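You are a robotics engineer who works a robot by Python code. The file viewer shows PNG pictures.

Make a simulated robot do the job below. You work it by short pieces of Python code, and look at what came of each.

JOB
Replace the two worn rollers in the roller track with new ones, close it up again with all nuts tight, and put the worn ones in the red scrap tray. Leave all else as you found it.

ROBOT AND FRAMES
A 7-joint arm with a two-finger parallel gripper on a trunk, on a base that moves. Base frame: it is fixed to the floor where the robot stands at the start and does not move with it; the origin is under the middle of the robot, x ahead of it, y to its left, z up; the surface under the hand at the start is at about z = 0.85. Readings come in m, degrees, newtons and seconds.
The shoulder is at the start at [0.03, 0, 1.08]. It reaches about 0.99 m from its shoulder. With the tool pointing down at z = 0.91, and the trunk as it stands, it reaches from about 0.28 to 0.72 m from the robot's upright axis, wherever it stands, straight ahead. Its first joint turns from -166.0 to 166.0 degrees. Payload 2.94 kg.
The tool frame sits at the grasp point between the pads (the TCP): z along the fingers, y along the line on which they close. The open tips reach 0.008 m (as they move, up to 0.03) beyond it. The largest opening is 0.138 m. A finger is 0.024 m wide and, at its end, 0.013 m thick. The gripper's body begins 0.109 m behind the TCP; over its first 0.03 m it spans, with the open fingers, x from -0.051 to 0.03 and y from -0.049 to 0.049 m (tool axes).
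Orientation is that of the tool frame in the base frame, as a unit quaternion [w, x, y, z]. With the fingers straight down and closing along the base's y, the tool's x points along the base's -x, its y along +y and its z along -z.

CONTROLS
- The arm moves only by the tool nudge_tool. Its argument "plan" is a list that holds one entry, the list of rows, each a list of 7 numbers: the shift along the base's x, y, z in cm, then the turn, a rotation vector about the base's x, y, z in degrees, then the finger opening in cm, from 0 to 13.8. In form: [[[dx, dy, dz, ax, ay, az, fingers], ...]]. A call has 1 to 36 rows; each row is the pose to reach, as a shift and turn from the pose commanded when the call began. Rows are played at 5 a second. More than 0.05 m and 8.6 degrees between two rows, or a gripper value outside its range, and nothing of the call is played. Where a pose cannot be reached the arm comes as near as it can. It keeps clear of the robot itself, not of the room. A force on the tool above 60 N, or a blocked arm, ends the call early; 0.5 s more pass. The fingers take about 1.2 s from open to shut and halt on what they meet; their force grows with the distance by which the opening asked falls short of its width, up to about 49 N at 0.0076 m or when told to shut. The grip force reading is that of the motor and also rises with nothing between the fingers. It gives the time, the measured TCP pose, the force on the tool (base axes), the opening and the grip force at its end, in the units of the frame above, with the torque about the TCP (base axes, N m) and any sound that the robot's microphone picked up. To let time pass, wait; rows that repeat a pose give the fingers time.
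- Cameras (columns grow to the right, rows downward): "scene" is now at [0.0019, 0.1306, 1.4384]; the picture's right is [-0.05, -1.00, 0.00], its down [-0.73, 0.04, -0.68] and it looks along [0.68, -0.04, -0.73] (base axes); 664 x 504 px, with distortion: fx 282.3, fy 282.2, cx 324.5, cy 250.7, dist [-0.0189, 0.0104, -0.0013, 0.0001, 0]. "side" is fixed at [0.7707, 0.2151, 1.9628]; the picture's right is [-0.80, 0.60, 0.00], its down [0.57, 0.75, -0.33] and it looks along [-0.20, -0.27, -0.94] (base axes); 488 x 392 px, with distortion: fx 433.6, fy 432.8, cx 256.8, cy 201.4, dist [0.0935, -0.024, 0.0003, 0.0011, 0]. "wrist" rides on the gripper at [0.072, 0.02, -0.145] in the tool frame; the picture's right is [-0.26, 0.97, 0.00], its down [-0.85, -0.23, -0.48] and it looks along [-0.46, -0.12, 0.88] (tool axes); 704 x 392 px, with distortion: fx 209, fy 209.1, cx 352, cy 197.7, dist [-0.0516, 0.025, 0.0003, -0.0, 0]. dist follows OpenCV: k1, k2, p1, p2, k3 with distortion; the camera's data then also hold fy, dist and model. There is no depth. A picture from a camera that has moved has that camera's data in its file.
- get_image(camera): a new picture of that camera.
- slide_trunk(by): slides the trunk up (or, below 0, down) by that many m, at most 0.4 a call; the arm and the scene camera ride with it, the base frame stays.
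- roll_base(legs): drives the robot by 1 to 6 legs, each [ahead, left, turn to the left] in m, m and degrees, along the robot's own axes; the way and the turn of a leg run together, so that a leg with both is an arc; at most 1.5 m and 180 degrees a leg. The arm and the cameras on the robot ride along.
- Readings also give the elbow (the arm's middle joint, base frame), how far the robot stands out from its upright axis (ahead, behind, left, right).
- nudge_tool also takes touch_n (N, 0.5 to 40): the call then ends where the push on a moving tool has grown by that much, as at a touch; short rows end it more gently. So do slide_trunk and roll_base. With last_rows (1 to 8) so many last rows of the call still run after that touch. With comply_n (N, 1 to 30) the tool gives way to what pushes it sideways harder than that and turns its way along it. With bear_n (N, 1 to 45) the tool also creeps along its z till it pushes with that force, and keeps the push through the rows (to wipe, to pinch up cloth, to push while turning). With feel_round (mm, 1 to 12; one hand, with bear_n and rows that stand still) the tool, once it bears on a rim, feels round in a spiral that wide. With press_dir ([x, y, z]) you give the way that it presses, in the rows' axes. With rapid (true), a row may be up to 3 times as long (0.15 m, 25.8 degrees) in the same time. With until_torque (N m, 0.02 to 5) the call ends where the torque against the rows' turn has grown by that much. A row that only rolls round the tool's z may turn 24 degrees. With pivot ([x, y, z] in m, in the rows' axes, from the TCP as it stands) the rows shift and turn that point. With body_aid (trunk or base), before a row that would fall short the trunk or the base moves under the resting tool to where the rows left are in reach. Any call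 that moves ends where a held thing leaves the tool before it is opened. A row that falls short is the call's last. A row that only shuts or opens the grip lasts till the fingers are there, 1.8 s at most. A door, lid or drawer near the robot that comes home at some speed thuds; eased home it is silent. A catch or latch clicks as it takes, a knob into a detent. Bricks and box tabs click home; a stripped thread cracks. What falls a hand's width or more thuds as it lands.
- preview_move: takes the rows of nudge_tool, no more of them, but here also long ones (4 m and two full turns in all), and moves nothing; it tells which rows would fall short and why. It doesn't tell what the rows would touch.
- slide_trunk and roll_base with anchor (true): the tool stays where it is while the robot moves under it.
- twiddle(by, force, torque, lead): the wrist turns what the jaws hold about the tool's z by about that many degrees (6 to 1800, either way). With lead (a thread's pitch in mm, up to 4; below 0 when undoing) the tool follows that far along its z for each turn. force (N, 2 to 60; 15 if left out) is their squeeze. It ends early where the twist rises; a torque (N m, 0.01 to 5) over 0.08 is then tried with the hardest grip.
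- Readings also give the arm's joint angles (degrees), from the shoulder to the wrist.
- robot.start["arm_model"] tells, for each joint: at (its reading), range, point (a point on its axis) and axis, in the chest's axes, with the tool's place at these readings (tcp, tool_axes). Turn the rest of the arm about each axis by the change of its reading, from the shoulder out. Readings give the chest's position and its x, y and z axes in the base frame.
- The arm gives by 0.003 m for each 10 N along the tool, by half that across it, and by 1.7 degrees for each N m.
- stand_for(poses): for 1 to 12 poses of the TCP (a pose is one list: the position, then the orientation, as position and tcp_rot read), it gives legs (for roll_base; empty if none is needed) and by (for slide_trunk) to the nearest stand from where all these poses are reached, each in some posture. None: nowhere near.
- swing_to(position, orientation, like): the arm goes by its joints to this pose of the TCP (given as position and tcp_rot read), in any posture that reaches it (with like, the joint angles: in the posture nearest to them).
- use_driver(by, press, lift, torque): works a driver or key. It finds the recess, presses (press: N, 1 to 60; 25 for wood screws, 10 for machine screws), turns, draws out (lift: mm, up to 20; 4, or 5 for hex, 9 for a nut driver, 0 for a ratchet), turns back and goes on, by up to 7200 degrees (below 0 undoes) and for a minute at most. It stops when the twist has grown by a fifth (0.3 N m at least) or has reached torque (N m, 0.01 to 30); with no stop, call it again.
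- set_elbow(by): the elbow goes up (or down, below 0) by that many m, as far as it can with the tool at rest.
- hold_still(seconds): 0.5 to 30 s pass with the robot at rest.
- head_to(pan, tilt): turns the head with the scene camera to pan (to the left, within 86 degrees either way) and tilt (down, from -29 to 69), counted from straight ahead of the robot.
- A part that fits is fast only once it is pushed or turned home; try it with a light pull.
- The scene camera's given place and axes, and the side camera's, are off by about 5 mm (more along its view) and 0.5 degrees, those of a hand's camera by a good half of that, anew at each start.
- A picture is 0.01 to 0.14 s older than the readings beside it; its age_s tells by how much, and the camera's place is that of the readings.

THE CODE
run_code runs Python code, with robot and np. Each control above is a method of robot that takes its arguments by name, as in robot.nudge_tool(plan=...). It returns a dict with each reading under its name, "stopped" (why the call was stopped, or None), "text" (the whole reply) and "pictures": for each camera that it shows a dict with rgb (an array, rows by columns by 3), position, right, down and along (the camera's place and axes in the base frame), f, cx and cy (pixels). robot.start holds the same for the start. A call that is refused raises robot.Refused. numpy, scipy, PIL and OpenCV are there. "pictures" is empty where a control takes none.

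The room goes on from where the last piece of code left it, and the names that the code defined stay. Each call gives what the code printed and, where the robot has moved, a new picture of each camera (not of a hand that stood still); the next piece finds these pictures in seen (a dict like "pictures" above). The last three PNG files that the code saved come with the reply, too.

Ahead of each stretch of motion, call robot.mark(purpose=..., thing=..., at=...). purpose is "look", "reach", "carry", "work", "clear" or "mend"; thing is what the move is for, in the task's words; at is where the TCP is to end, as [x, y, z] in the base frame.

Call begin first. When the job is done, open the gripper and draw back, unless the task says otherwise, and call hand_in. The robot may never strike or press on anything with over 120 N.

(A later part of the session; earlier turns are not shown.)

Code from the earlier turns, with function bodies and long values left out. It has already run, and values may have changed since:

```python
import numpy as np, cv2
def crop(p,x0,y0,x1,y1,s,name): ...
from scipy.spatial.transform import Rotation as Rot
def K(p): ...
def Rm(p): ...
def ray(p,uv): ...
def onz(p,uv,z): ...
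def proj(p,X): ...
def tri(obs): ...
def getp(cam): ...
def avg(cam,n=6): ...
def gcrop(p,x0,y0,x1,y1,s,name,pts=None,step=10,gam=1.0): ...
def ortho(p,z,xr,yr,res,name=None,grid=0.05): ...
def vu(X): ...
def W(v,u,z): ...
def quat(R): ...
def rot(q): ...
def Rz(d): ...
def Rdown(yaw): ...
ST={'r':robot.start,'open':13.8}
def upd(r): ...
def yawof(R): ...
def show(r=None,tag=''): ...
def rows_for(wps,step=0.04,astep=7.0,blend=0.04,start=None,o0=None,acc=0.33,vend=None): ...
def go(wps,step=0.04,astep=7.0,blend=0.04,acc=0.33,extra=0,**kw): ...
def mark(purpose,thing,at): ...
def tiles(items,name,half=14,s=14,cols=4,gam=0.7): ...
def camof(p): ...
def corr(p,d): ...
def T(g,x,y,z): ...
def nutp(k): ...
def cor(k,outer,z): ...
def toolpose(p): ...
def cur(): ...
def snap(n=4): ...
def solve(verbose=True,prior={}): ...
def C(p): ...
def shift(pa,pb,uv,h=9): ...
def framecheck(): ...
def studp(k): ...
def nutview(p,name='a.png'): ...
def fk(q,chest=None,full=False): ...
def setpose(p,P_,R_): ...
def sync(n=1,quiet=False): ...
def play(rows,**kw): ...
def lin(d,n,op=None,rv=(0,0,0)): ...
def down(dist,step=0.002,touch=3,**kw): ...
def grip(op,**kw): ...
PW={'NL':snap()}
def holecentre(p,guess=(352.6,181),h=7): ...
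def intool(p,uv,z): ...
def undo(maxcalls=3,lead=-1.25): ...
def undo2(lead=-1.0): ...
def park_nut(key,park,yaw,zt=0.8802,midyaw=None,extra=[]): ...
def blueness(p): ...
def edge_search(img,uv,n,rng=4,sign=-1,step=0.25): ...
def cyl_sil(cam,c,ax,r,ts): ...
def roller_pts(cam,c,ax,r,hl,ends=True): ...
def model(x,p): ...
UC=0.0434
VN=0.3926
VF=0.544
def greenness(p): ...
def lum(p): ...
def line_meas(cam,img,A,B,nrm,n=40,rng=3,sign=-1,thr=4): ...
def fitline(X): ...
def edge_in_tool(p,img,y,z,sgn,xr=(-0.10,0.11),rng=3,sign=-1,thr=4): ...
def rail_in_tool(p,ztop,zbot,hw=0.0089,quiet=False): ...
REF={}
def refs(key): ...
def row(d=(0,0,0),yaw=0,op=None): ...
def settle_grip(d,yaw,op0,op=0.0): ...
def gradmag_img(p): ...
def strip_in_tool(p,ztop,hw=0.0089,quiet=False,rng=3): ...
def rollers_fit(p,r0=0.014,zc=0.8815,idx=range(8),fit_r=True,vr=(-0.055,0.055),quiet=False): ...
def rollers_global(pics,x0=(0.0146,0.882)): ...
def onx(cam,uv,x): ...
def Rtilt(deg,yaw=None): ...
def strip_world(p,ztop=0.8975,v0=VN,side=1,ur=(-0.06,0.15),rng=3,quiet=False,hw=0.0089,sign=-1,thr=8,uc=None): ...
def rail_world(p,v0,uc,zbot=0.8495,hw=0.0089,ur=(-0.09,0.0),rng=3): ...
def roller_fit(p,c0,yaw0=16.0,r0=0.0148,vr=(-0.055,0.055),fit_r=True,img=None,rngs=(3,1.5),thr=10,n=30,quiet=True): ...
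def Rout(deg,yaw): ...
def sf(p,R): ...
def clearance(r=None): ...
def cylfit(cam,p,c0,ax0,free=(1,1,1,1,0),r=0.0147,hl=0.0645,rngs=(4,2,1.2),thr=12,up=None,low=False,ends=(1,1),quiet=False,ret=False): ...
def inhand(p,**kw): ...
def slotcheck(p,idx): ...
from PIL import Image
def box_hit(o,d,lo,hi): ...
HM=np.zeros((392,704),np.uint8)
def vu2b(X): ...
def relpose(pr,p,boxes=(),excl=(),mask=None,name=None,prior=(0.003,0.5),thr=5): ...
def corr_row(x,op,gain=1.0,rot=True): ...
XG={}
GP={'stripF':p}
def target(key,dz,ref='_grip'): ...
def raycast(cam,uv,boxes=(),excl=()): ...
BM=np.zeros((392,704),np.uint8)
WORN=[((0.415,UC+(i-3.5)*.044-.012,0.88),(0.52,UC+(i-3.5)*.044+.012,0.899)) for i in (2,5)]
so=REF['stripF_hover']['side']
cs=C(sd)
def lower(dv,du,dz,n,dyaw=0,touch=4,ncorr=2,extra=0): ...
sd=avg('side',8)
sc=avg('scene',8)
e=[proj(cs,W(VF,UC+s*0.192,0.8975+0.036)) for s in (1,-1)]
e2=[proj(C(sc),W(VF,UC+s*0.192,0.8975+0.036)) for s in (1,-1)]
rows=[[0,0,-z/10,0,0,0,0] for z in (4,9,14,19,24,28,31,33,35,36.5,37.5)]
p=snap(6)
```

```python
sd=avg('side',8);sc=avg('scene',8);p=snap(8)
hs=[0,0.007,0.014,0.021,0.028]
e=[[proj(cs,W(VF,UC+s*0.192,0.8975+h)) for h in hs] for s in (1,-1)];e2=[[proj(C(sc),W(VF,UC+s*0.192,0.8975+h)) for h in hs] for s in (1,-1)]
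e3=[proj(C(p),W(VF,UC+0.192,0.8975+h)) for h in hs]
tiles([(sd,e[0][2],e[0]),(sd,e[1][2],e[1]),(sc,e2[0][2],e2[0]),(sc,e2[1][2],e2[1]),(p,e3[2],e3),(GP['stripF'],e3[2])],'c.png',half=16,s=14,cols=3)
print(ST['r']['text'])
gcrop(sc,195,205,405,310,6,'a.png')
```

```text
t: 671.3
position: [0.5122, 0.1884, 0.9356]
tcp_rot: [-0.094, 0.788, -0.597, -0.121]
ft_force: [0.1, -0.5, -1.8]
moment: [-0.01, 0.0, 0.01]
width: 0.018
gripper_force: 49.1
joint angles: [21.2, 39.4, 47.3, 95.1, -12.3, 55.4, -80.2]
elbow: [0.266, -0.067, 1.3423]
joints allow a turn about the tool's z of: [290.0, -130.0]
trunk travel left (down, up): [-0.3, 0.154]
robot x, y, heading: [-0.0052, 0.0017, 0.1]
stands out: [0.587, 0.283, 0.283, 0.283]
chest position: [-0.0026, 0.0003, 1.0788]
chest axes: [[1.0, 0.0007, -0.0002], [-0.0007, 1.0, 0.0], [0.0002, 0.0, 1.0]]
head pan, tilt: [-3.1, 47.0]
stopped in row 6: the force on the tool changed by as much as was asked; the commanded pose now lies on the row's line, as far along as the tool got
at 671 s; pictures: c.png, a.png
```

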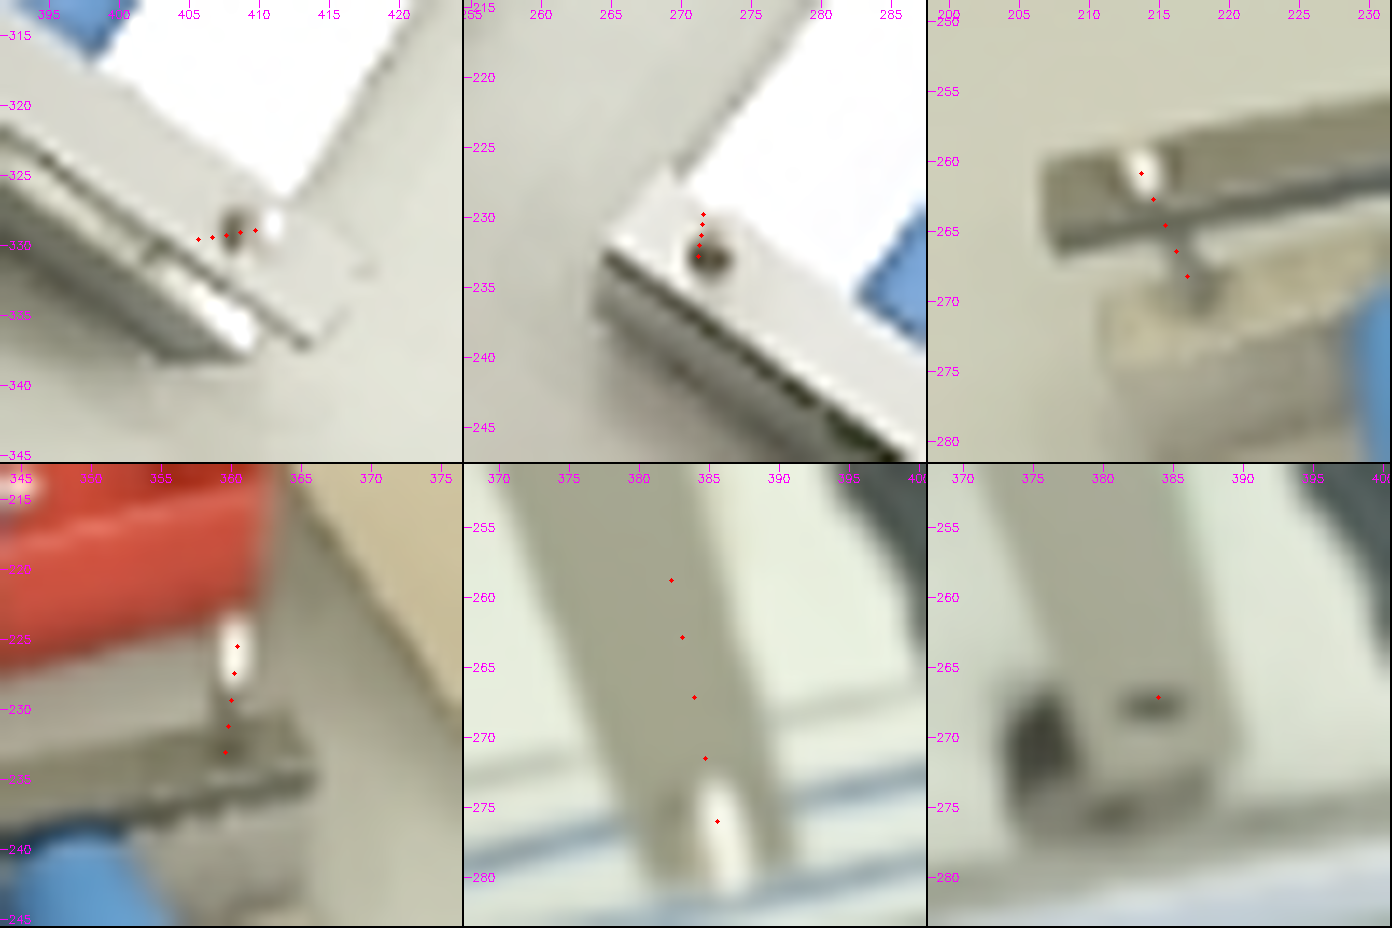

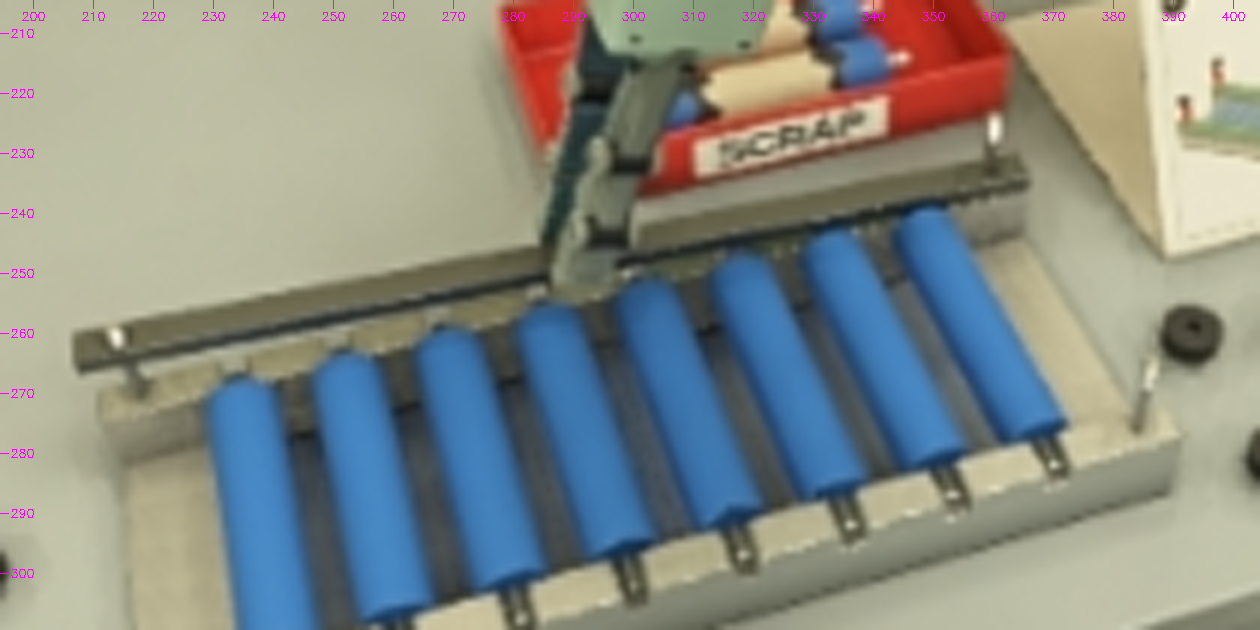

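```python
ST_={'NL':(0.3928,0.2356),'FL':(0.5443,0.2351),'FR':(0.5437,-0.1486),'NR':(0.3925,-0.1486)}
cand=[]
pics={k:REF[k]['wrist'] for k in REF};pics.update({'PW'+k:v for k,v in PW.items()})
for k,v in list(globals().items()):
    if isinstance(v,dict) and 'rgb' in v and 'tcp' in v and k not in('p','pr'): pics[k]=v
for k,q in pics.items():
    cam=C(q)
    for s,(v,u) in ST_.items():
        X=W(v,u,0.915);d=X-cam['position'];z=d@np.array(cam['along'])
        if z<0.02: continue
        uv=proj(cam,X);L=np.linalg.norm(proj(cam,X+[0,0,0.01])-uv)
        if 10<uv[0]<694 and 10<uv[1]<382 and HM[int(uv[1]),int(uv[0])]==0: cand.append((L,k,s,uv,z))
cand.sort(key=lambda c:-c[0])
for c in cand[:20]: print(np.round(c[0],1),c[1],c[2],c[3].round(),round(c[4],3))
sel=[c for c in cand if not c[1].startswith('rail')][:6]
tiles([(pics[c[1]],c[3],[proj(C(pics[c[1]]),W(*ST_[c[2]],z)) for z in (0.8895,0.8975,0.9185,0.933)]) for c in sel],'a.png',half=42,s=5,cols=3,gam=1)
```

```text
27.4 w36 NR [ 37. 357.] 0.196
25.7 w48 FL [691. 201.] 0.171
25.4 PWNL FL [ 94. 148.] 0.111
25.4 pa FL [ 94. 148.] 0.111
23.4 w42 NR [ 16. 177.] 0.17
23.2 w37 NR [ 28. 178.] 0.176
23.0 cam NR [ 18. 175.] 0.17
23.0 w43 NL [570.  21.] 0.1
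22.8 w44 NR [ 19. 180.] 0.171
22.6 worn5_grip NL [556.  12.] 0.105
19.9 w34 FL [656. 188.] 0.185
19.8 w6 FL [118. 143.] 0.122
19.0 w2 NR [ 23. 255.] 0.241
18.4 worn5_hover NR [ 54. 170.] 0.188
17.9 w10 FR [680. 230.] 0.244
17.6 worn2_hover FL [644. 181.] 0.192
16.8 w13 FL [ 39. 250.] 0.249
15.9 w14 FL [ 44. 246.] 0.253
15.8 w47 FL [635. 180.] 0.196
15.6 w48 NR [136. 156.] 0.131
at 671 s; pictures: a.png
```

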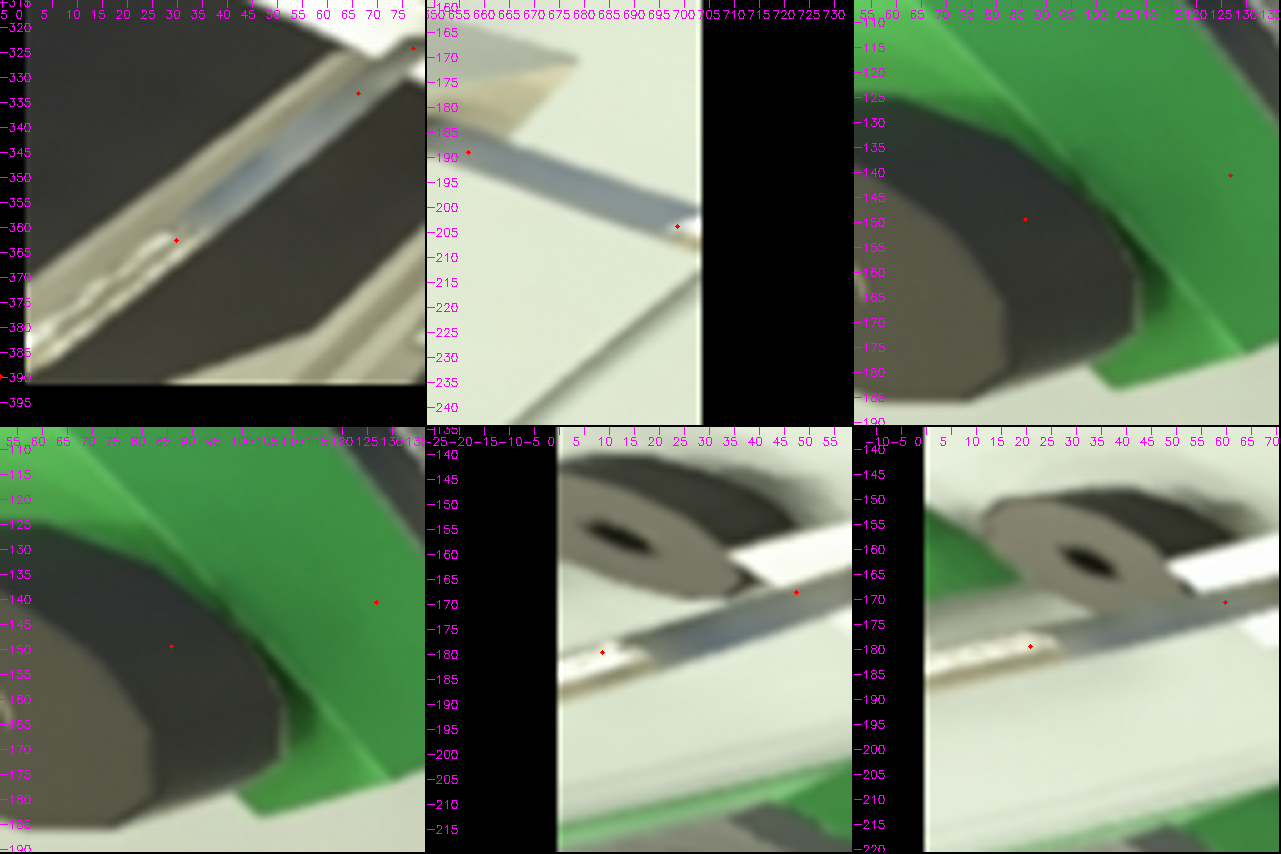

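```python
p=snap(30)
def ctile(q,x0,y0,x1,y1,s=20):
    im=q['rgb'][y0:y1,x0:x1].astype(float);lo,hi=np.percentile(im,0.5),np.percentile(im,99.5)
    im=((im-lo)/(hi-lo)*255).clip(0,255).astype(np.uint8)
    c=cv2.resize(im,None,fx=s,fy=s,interpolation=cv2.INTER_CUBIC)
    for x in range(x0,x1):
        if x%2==0: X=int((x-x0+.5)*s);cv2.line(c,(X,0),(X,7),(255,0,255),1);cv2.putText(c,str(x),(X-12,18),0,.38,(255,0,255),1)
    for y in range(y0,y1):
        if y%2==0: Y=int((y-y0+.5)*s);cv2.line(c,(0,Y),(7,Y),(255,0,255),1);cv2.putText(c,str(y),(8,Y+4),0,.38,(255,0,255),1)
    return c
Image.fromarray(np.hstack([ctile(q,374,258,397,288) for q in (REF['stripF_grip']['wrist'],p,REF['stripN_grip']['wrist'])])).save('a.png')
np.set_printoptions(linewidth=200,suppress=True)
print(np.arange(376,395));print(p['rgb'][268:283,376:395].mean(2).round().astype(int))
print(REF['stripF_grip']['wrist']['rgb'][259:280,376:395].mean(2).round().astype(int))
```

```text
[376 377 378 379 380 381 382 383 384 385 386 387 388 389 390 391 392 393 394]
[[161 130 124 125 126 126 126 126 126 126 125 124 135 163 184 187 185 183 181]
 [177 140 125 124 126 126 127 127 127 126 126 125 131 151 173 185 191 196 200]
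 [188 151 127 124 126 126 126 127 127 127 127 126 129 148 183 207 213 216 218]
 [185 157 131 123 125 126 126 126 125 126 126 125 127 144 184 214 221 220 220]
 [189 172 141 125 124 125 125 124 125 130 128 123 122 137 174 205 214 212 209]
 [205 192 156 129 123 123 121 120 131 154 152 130 119 128 157 183 189 182 171]
 [214 204 169 137 124 119 113 114 141 188 196 153 120 121 136 150 153 149 143]
 [204 195 167 138 124 114 103 107 144 208 227 180 128 117 126 141 156 167 174]
 [169 157 141 129 122 112 105 113 146 209 235 198 142 118 125 154 186 203 208]
 [140 136 141 141 127 115 111 120 148 200 232 210 156 120 124 156 194 212 216]
 [166 173 181 174 144 119 112 119 142 184 223 218 167 125 123 151 189 208 209]
 [200 203 206 196 162 128 115 120 137 170 216 222 177 138 136 152 178 190 186]
 [209 209 209 203 176 145 130 133 144 166 210 219 182 151 144 143 148 151 150]
 [207 208 207 202 186 165 150 149 153 162 188 192 164 145 141 140 143 149 158]
 [198 196 194 189 179 164 147 143 145 149 160 162 157 160 169 177 184 189 195]]
[[124 120 120 121 121 120 119 118 117 116 121 150 188 213 220 220 220 220 219]
 [131 119 119 120 120 121 119 117 116 114 116 138 177 209 221 221 220 219 219]
 [143 120 118 119 120 121 120 117 115 114 113 128 167 204 219 221 220 220 220]
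 [157 123 116 119 119 119 119 117 114 112 111 121 156 197 217 222 221 220 220]
 [173 132 116 116 117 118 118 116 113 111 109 115 145 186 215 222 222 221 220]
 [189 144 118 115 116 115 113 111 109 107 107 109 131 176 210 222 222 221 221]
 [202 159 124 113 111 107 100  95  92  95 100 103 120 164 205 221 223 222 222]
 [213 179 135 112 104  94  81  75  74  82  93 101 114 152 197 220 223 223 223]
 [219 199 153 115 103  93  80  71  71  78  93 101 108 139 186 217 223 222 223]
 [222 213 171 127 106 102  93  83  79  83  95 103 107 128 175 212 223 223 223]
 [223 218 189 140 109 103  99  93  88  89  99 111 118 135 172 207 221 224 223]
 [223 221 203 155 116 107 107 102  95  94 112 137 158 171 193 213 223 224 224]
 [222 223 213 178 143 134 133 118 102 100 128 172 200 209 217 221 223 223 220]
 [221 222 219 203 184 180 175 145 113 103 134 185 215 219 218 216 214 211 205]
 [221 222 222 218 215 214 205 167 125 107 129 175 201 202 194 190 190 191 191]
 [222 220 218 217 215 215 206 174 134 113 124 157 182 186 183 182 186 194 200]
 [212 209 204 197 192 192 192 174 141 121 126 155 184 198 202 204 209 214 217]
 [184 184 184 183 181 186 194 187 154 128 130 159 195 214 218 219 219 221 222]
 [177 184 191 196 201 207 213 204 167 134 132 157 196 217 217 213 211 211 210]
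 [202 208 212 213 215 219 221 210 171 140 142 161 186 201 199 190 184 180 171]
 [215 217 216 213 211 210 208 195 165 150 171 186 178 167 160 155 155 154 148]]
at 671 s; pictures: a.png
```

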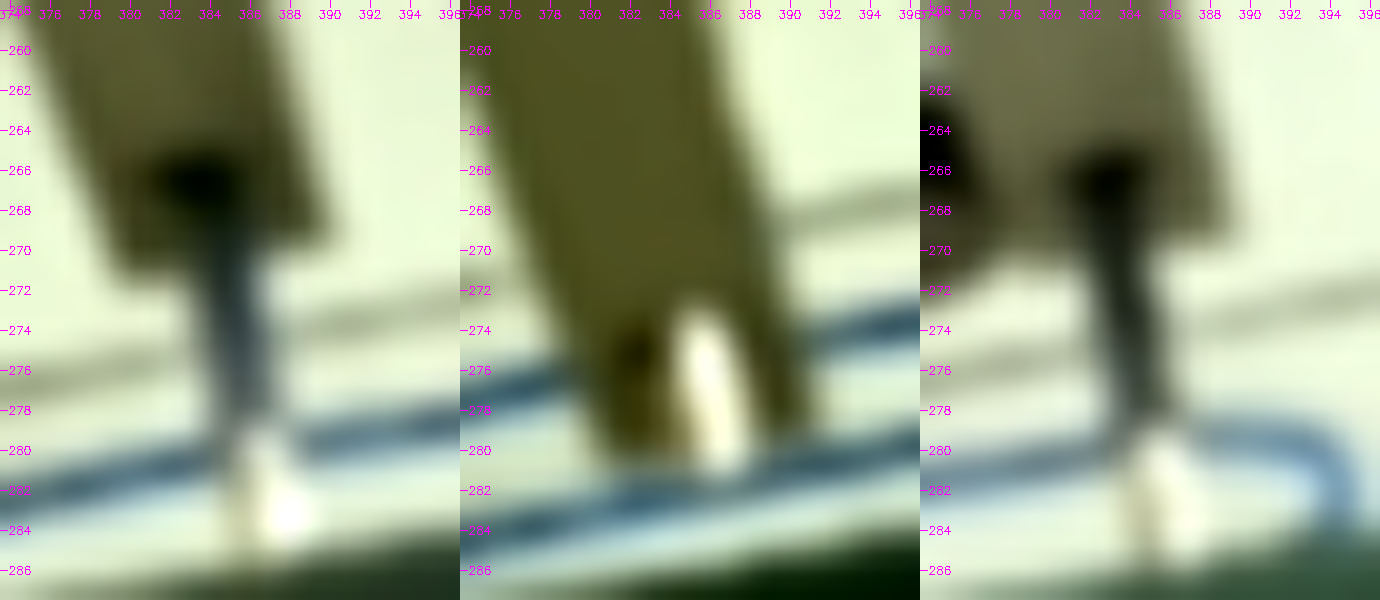

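```python
def about(pt,rv_vu,t_vu,n=4,touch=None,extra=0):
    P_,R_=cur();rows=[]
    for k in range(1,n+1):
        f=k/n;f=f*f*(3-2*f) if n>3 else f
        w=vu2b(np.array([rv_vu],float))[0]*f;Q=Rot.from_rotvec(np.radians(w))
        d=pt+Q.apply(P_-pt)+W(*t_vu)*f-P_
        rows.append([round(float(a),4) for a in (*(d*100),*w,ST['open'])])
    rows+=[rows[-1]]*extra
    return play(rows,**({'touch_n':touch} if touch else {}))
def left_end(p):
    # sub-pixel row of the strip's end and column of its middle
    L=p['rgb'].astype(float).mean(2);return L
mark('mend','far strip',cur()[0]+[0,0,0.009])
r=about(W(0.5443,0.2351,0.9205),(-2.4,0,0.08),(-0.0005,0.0003,0.0015),n=6,touch=6,extra=1)
p2=snap(20);xd=relpose(REF['stripF_grip']['wrist'],p2,excl=WORN,mask=BM==0)
sc=avg('scene',8)
Image.fromarray(np.hstack([ctile(q,374,258,397,288) for q in (REF['stripF_grip']['wrist'],p,p2)])).save('a.png')
tiles([(sc,e2[0][2],e2[0]),(sc,e2[1][2],e2[1])],'c.png',half=16,s=14,cols=2)
print(np.arange(376,395));print(p2['rgb'][268:283,376:395].mean(2).round().astype(int))
```

```text
t=672.9 vu [0.5434 0.0404 0.9464] yaw 105.87 lean(v,u) deg [ 0.38 15.19] F [ 0.9  0.6 -1.5] M [-0.03 -0.    0.  ] w 0.018 gf 48.7 stop: None
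   est vu [0.5435 0.0412 0.9462] yaw 105.91 lean [ 0.4  15.25] off [ 0.9 -0.1  1.4] inst [ 0.5 -0.9  1.6] q [19.8, 37.5, 46.8, 94.9, -13.2, 56.5, -78.6]
  now - ref: mm (v,u,z) [-0.5   0.26 24.53] deg (v,u,z) [-2.62 -0.34  0.12] | readings [-0.3   0.95 24.25] [-2.57 -0.28  0.09] n 4878 res 4.58
[376 377 378 379 380 381 382 383 384 385 386 387 388 389 390 391 392 393 394]
[[159 128 121 122 124 124 124 124 124 124 124 124 139 179 211 220 219 216 214]
 [175 139 123 122 123 124 124 124 124 124 124 123 133 167 198 207 203 195 187]
 [194 154 127 122 123 124 124 125 124 124 124 123 128 149 172 181 179 175 173]
 [204 166 132 122 123 124 124 124 123 123 123 122 124 136 160 178 186 189 193]
 [197 167 136 123 122 123 123 122 123 127 126 120 120 131 163 194 208 212 213]
 [181 167 143 126 122 121 119 119 132 154 150 127 116 124 157 195 214 217 215]
 [188 186 164 135 122 117 110 114 146 191 194 149 115 117 145 187 209 211 208]
 [209 208 187 148 123 112 101 110 153 214 227 173 119 112 133 171 193 193 184]
 [216 216 199 157 124 111 105 117 158 222 240 187 127 112 123 145 156 155 150]
 [208 207 194 157 125 114 114 129 165 223 240 196 138 116 119 131 142 152 159]
 [182 171 158 138 123 116 118 130 165 213 229 191 141 120 123 139 167 187 195]
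 [150 144 141 143 136 123 117 126 156 191 202 176 144 134 142 160 188 207 212]
 [161 171 178 183 169 143 130 135 153 175 184 178 170 171 178 188 203 211 213]
 [196 203 208 208 196 176 168 170 177 186 192 196 198 200 202 205 207 206 205]
 [209 211 212 212 209 203 200 201 202 204 205 204 204 201 199 196 192 185 176]]
at 673 s; pictures: scene, wrist, side, a.png, c.png
```

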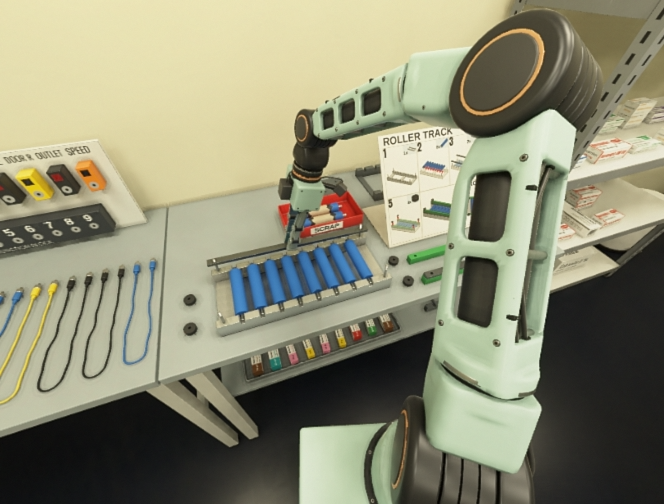

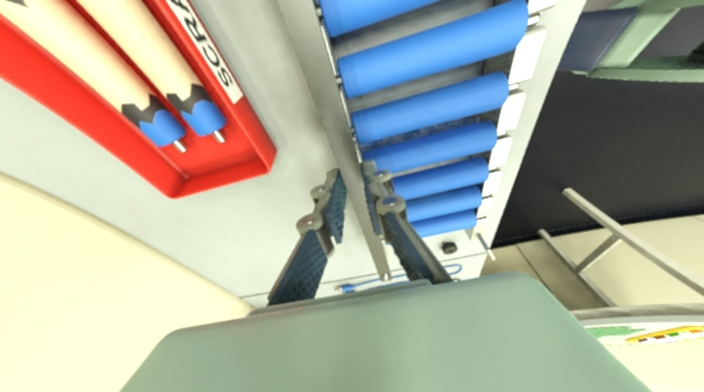

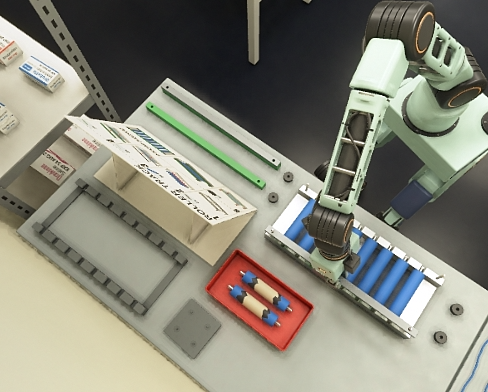

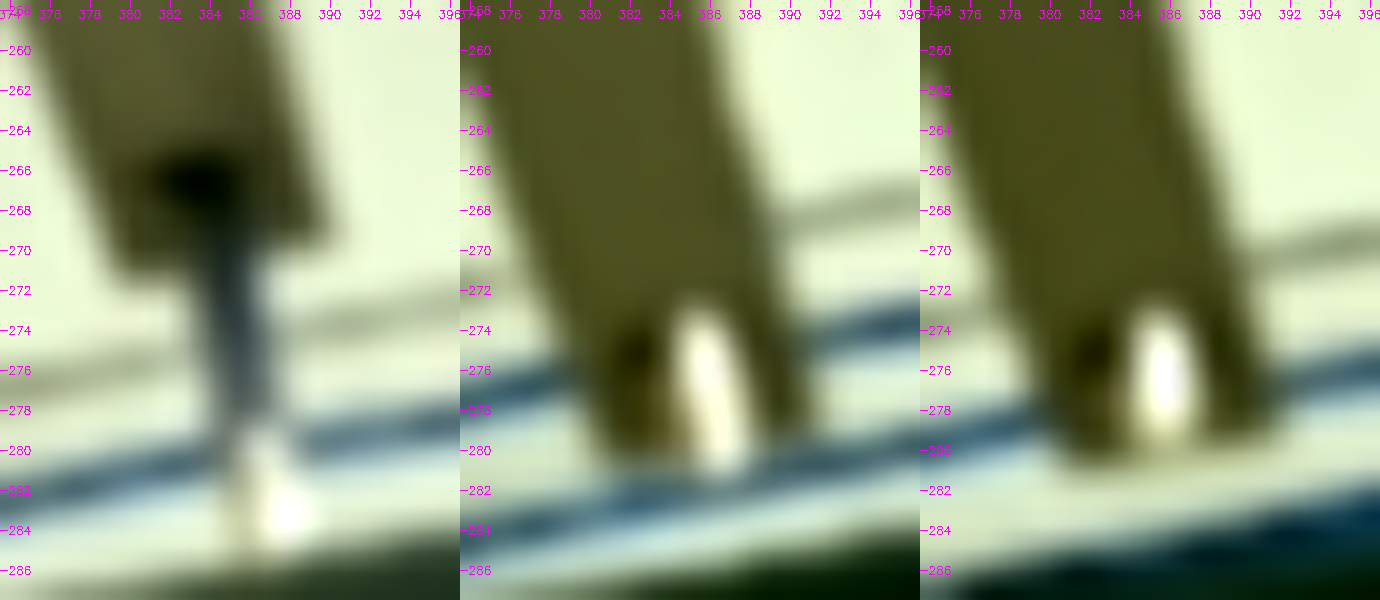

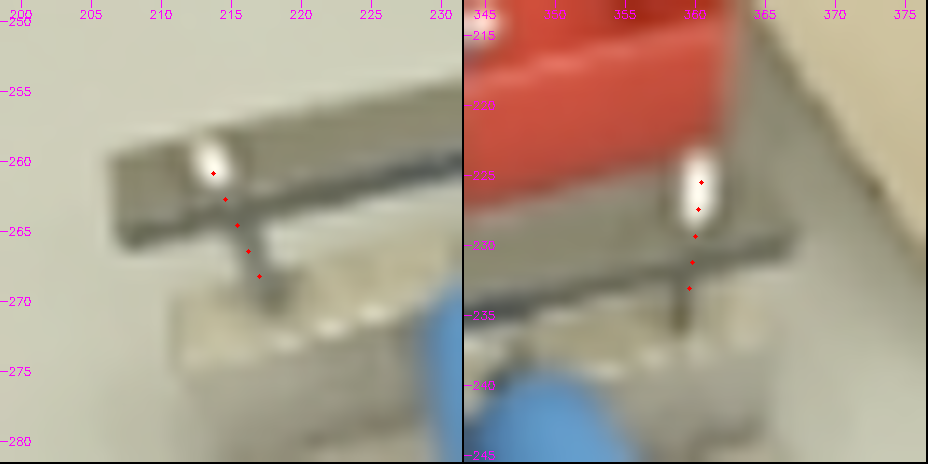

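```python
r=about(W(0.5437,-0.1486,0.912),(-1.5,0,0),(0,0,-0.002),n=6,touch=4,extra=1)
p3=snap(10);xd=relpose(REF['stripF_grip']['wrist'],p3,excl=WORN,mask=BM==0)
sc=avg('scene',8)
Image.fromarray(np.hstack([ctile(q,374,258,397,288) for q in (p2,p3)])).save('a.png')
tiles([(sc,e2[0][2],e2[0]),(sc,e2[1][2],e2[1])],'c.png',half=16,s=14,cols=2)
```

```text
t=674.5 vu [0.545  0.0421 0.9394] yaw 106.10 lean(v,u) deg [ 0.33 13.92] F [ 0.4 -0.5 -1.5] M [-0.02 -0.   -0.01] w 0.018 gf 48.7 stop: None
   est vu [0.5448 0.0409 0.9394] yaw 105.98 lean [ 0.46 13.84] off [0.9 0.1 1.4] inst [1.  0.9 1.5] q [18.4, 37.6, 45.7, 95.1, -14.6, 55.8, -77.4]
  now - ref: mm (v,u,z) [ 0.04  1.07 17.62] deg (v,u,z) [-4.08 -0.35  0.18] | readings [ 1.02  0.58 17.47] [-4.03 -0.35  0.13] n 4878 res 4.38
at 675 s; pictures: scene, wrist, side, a.png, c.png
```

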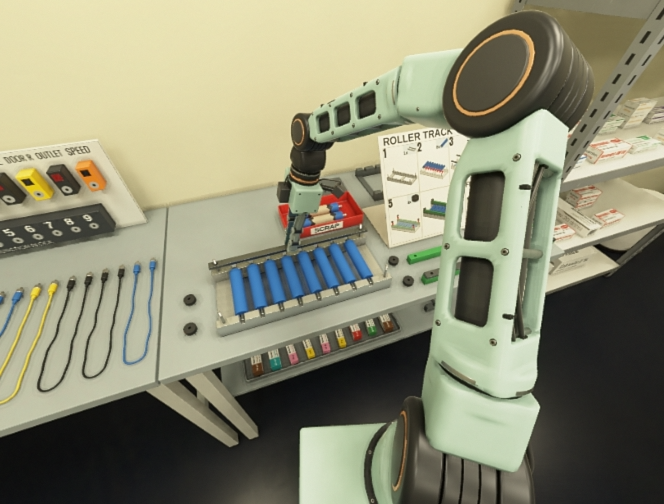

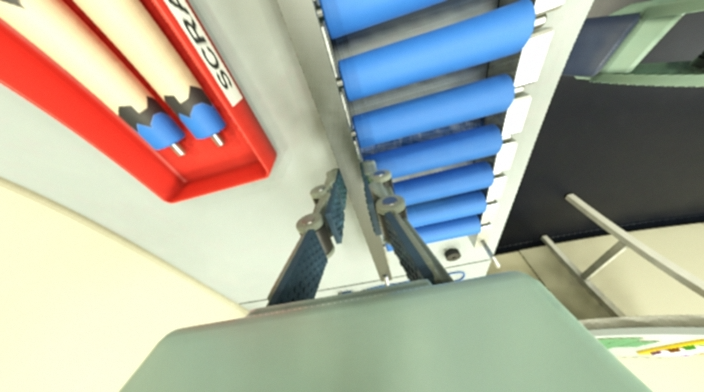

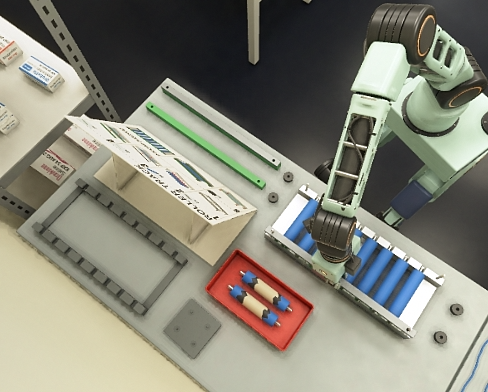

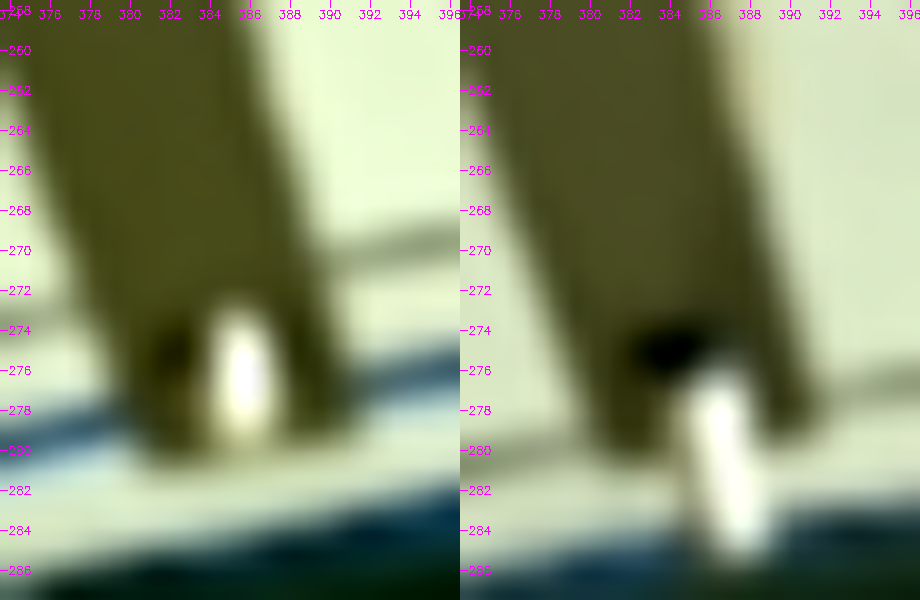

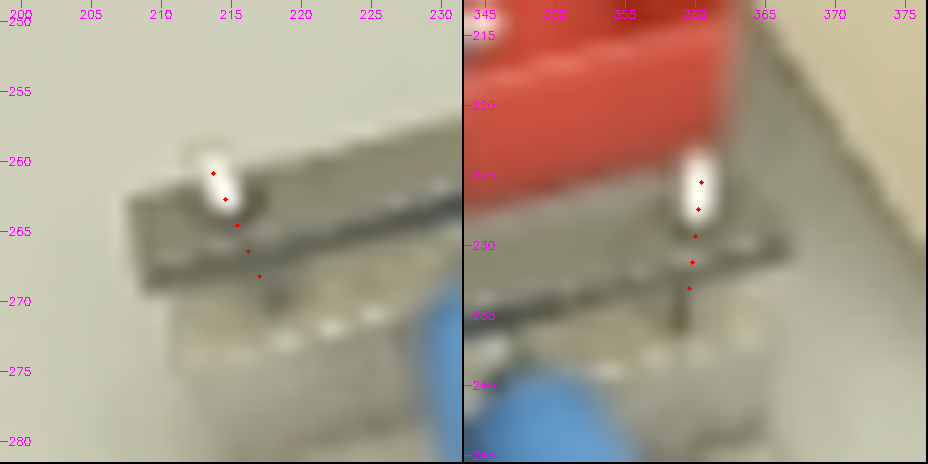

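```python
mark('carry','far strip',target('stripF',0)[0])
rows=[[0,0,-z/10,0,0,0,0] for z in (3,7,11,14,16,17.5,18.7,19.5)]
r=play(rows,touch_n=4)
p=snap(8);xd=relpose(REF['stripF_grip']['wrist'],p,excl=WORN,mask=BM==0)
sc=avg('scene',8)
Image.fromarray(np.hstack([ctile(q,374,258,397,288) for q in (p3,p)])).save('a.png')
tiles([(sc,e2[0][2],e2[0]),(sc,e2[1][2],e2[1])],'c.png',half=16,s=14,cols=2)
```

```text
t=676.7 vu [0.5446 0.04   0.922 ] yaw 106.10 lean(v,u) deg [ 0.33 13.92] F [ 0.3  0.3 -0.2] M [-0.02  0.06  0.02] w 0.018 gf 49.5 stop: stopped in row 8: the force on the tool changed by as much as was asked; the commanded pose now lies on the row's line, as far along as the tool got
   est vu [0.5448 0.0411 0.9226] yaw 106.00 lean [ 0.44 13.91] off [ 0.9 -0.1  1.3] inst [ 0.9 -0.6  0.9] q [17.9, 39.0, 44.9, 95.9, -15.4, 53.8, -77.3]
  now - ref: mm (v,u,z) [0.06 0.81 0.57] deg (v,u,z) [-4.01 -0.3   0.19] | readings [1.02 0.85 0.67] [-3.95 -0.33  0.17] n 4878 res 3.21
at 677 s; pictures: scene, wrist, side, a.png, c.png
```

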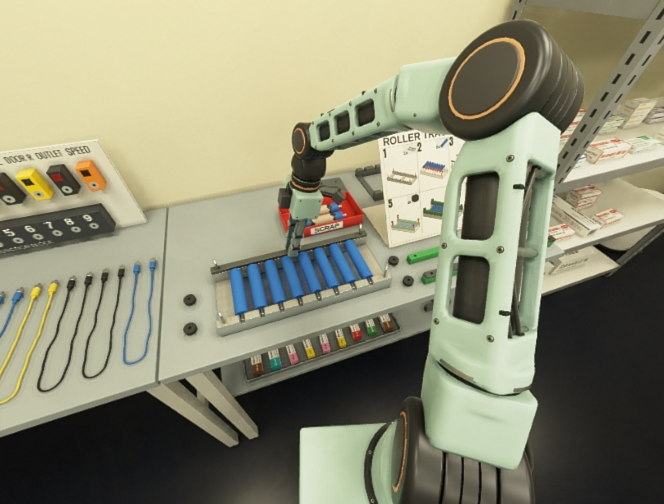

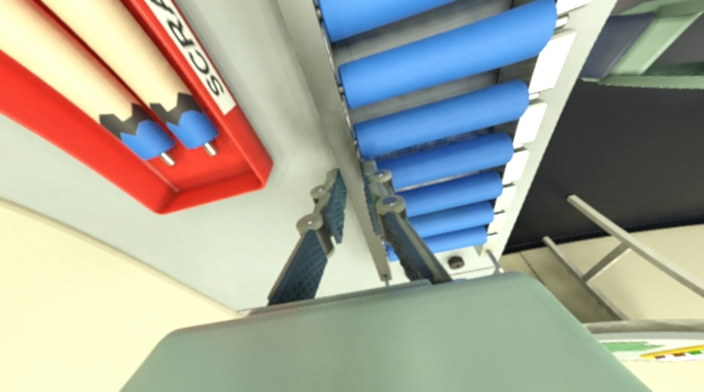

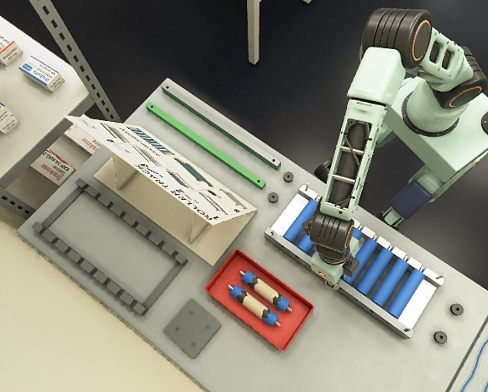

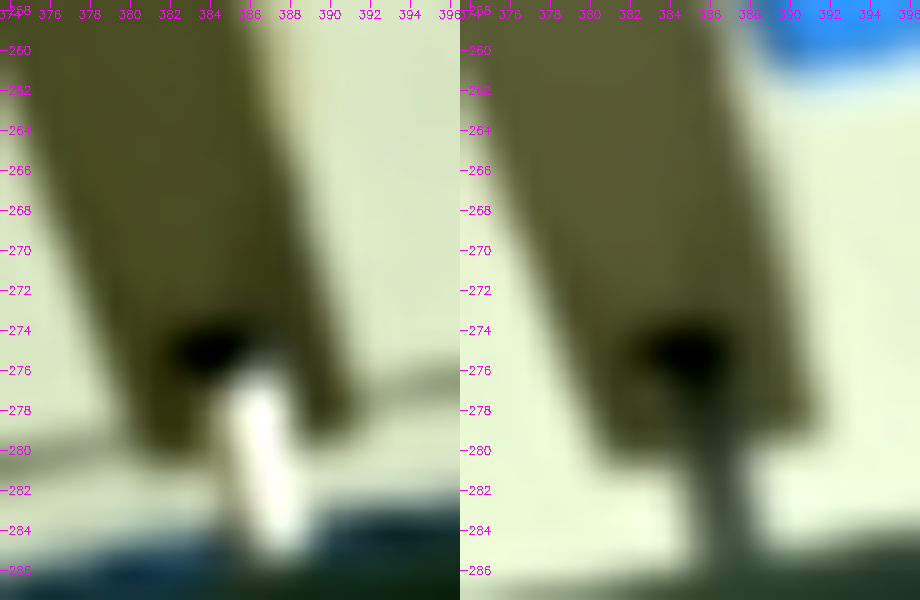

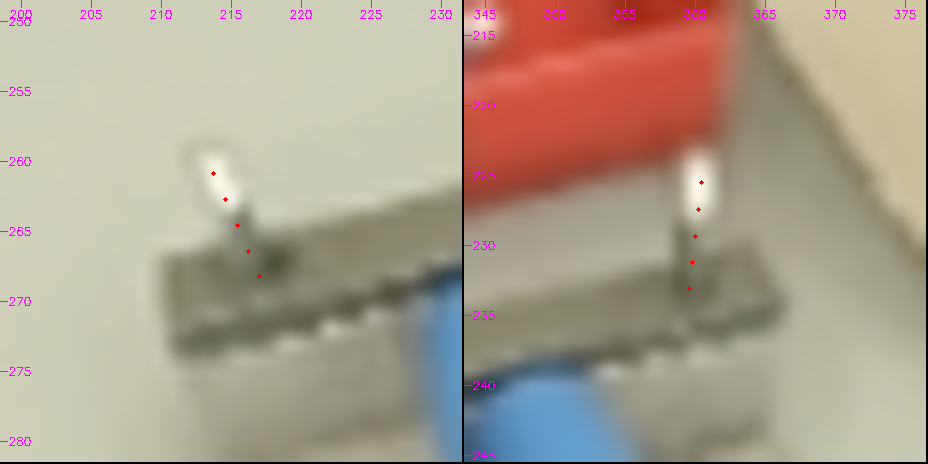

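```python
mark('clear','far strip',cur()[0]+[0,0,0.06])
r=play([[0,0,0.05,0,0,0,2.4]])
Pn,Rn=REF['stripN_rel']['pose']
P_,R_=cur()
r=go([(P_+[0,0,0.016],R_)],step=0.008)
p=snap(6);sc=avg('scene',8)
tiles([(sc,e2[0][2],e2[0]),(sc,e2[1][2],e2[1])],'c.png',half=16,s=14,cols=2)
mark('reach','near strip',Pn)
P_,R_=cur()
r=go([(P_+[0,0,0.05],R_),(W(0.41,-0.18,0.99),Rtilt(16,105.7)),(Pn+[0,0,0.06],Rn,2.8),(Pn+[0,0,0.014],Rn,2.8)],blend=0.04)
p=snap(8)
PBN=[((0.431,-0.67,0.85),(0.449,-0.252,0.871)),((0.359,-0.67,0.85),(0.377,-0.252,0.879))]
EXF=[((0.425,-0.68,0.85),(0.455,-0.245,0.873))]
x=relpose(REF['stripN_rel']['wrist'],p,PBN,excl=EXF,name='a.png')
```

```text
t=677.3 vu [0.5449 0.0412 0.9217] yaw 105.94 lean(v,u) deg [ 0.39 13.68] F [ 1.  -1.1  0.7] M [ 0.03  0.   -0.06] w 0.0243 gf 0.0 stop: None
   est vu [0.5444 0.0428 0.9233] yaw 105.99 lean [ 0.44 13.67] off [ 0.9 -0.2  1.1] inst [ 0.7 -0.5  0.4] q [17.5, 38.8, 44.8, 95.9, -15.5, 53.9, -76.9]
 t=678.7 vu [0.544  0.0423 0.9383] yaw 105.83 lean(v,u) deg [ 0.33 13.76] F [-0.1 -0.4  0.2] M [ 0.01  0.01 -0.01] w 0.0243 gf 0.1 stop: None
   est vu [0.5439 0.0414 0.9384] yaw 105.87 lean [ 0.37 13.65] off [0.8 0.1 1.1] inst [0.6 0.8 1.3] q [18.1, 37.6, 45.5, 95.1, -14.7, 55.9, -77.2]
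 t=683.1 vu [ 0.3693 -0.467   0.9173] yaw 105.66 lean(v,u) deg [-0.29 18.29] F [ 0.2  0.1 -0.3] M [-0.01  0.    0.02] w 0.0284 gf 0.0 stop: None
   est vu [ 0.3698 -0.4664  0.9187] yaw 105.63 lean [-0.22 18.2 ] off [ 0.5 -0.1  0.8] inst [-0.3 -0.5 -0.1] q [59.0, 56.9, 36.7, 59.3, -18.2, 85.6, -134.6]
  now - ref: mm (v,u,z) [-0.12  0.38 14.73] deg (v,u,z) [ 0.28 -0.12 -0.09] | readings [ 1.28  0.07 15.1 ] [ 0.28 -0.06 -0.03] n 5448 res 2.85
at 683 s; pictures: scene, wrist, side, c.png, a.png
```

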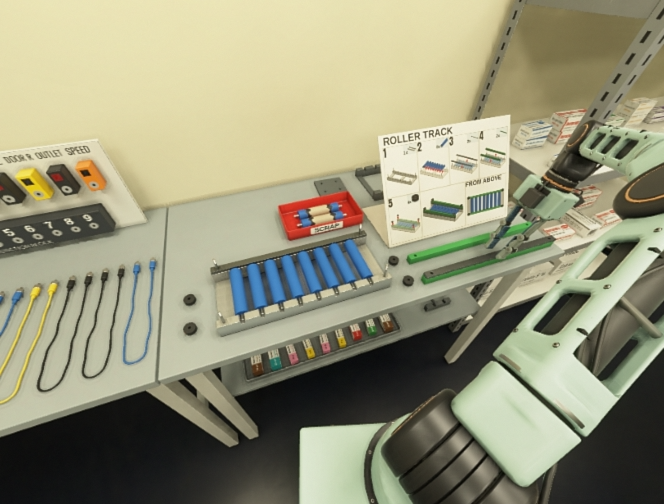

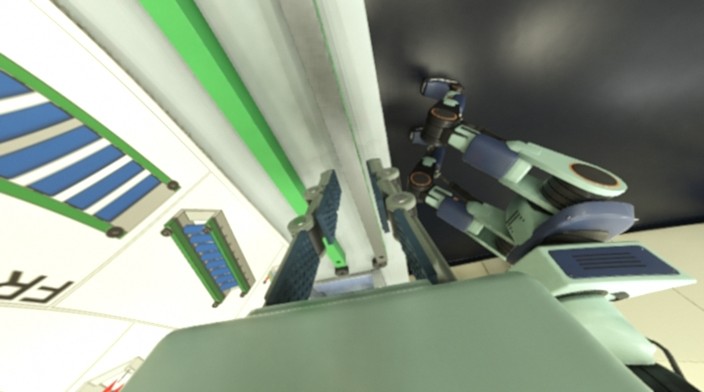

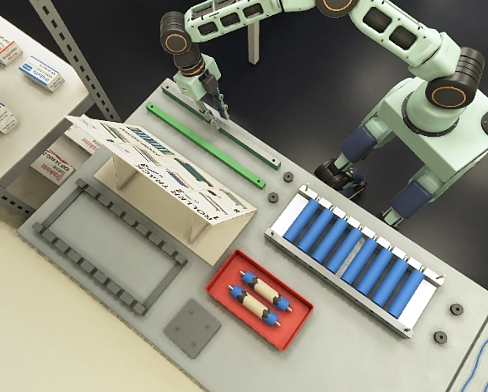

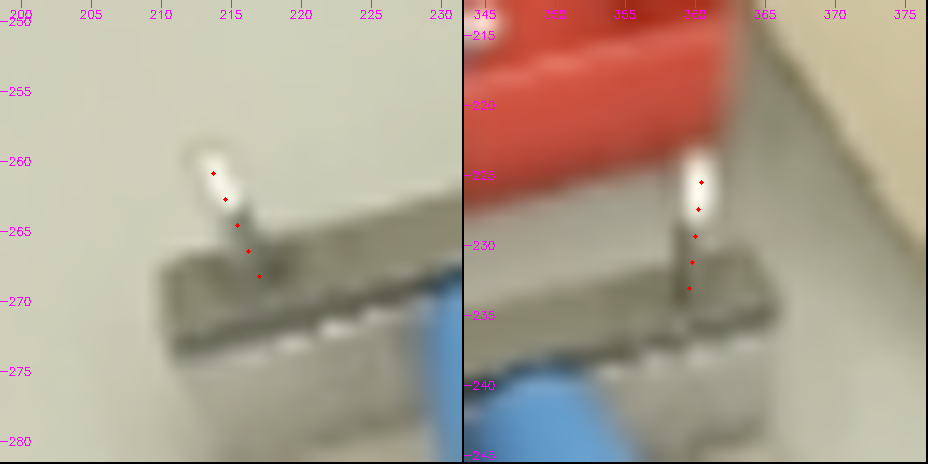

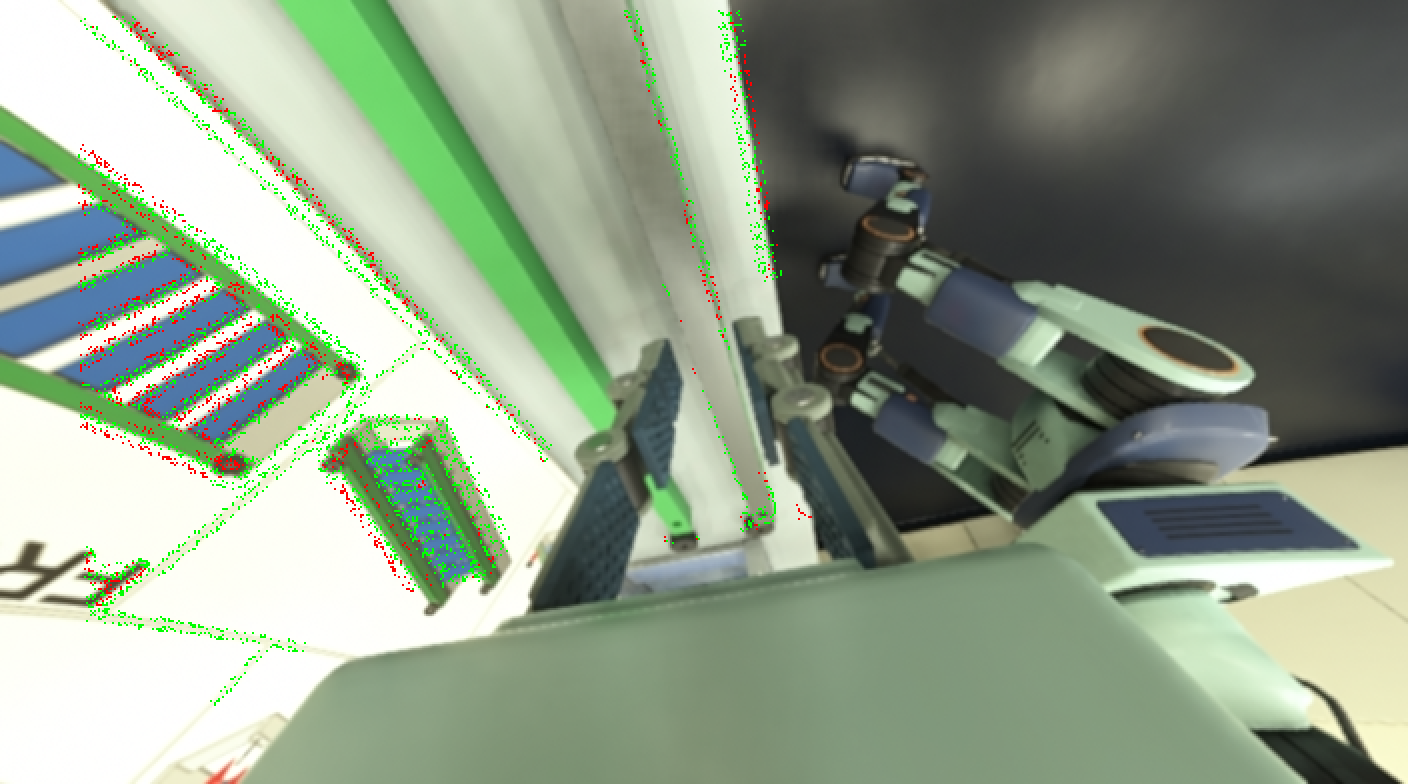

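```python
rows=[]
for f in (0.15,0.45,0.75,0.93,1,1):
    t=W(0.0,-0.0003,-0.0148)*f*100;rows.append([*map(float,t),0,0,0.05*f,2.8-0.4*f])
r=play(rows,touch_n=5)
p=snap(8);x=relpose(REF['stripN_rel']['wrist'],p,PBN,excl=EXF)
```

```text
t=684.5 vu [ 0.3687 -0.4668  0.9034] yaw 105.66 lean(v,u) deg [-0.29 18.29] F [-0.2  1.3  0.1] M [ 0.01  0.02 -0.01] w 0.0246 gf 0.0 stop: None
   est vu [ 0.3694 -0.4663  0.9031] yaw 105.61 lean [-0.24 18.22] off [0.2 0.1 1.1] inst [-0.9  0.4  1.9] q [59.0, 57.9, 36.3, 60.1, -18.5, 83.9, -134.7]
  now - ref: mm (v,u,z) [ 0.16  0.32 -0.21] deg (v,u,z) [ 0.28 -0.08 -0.07] | readings [ 0.85  0.19 -0.54] [ 0.29 -0.04 -0.04] n 5448 res 1.88
at 685 s; pictures: scene, wrist, side
```

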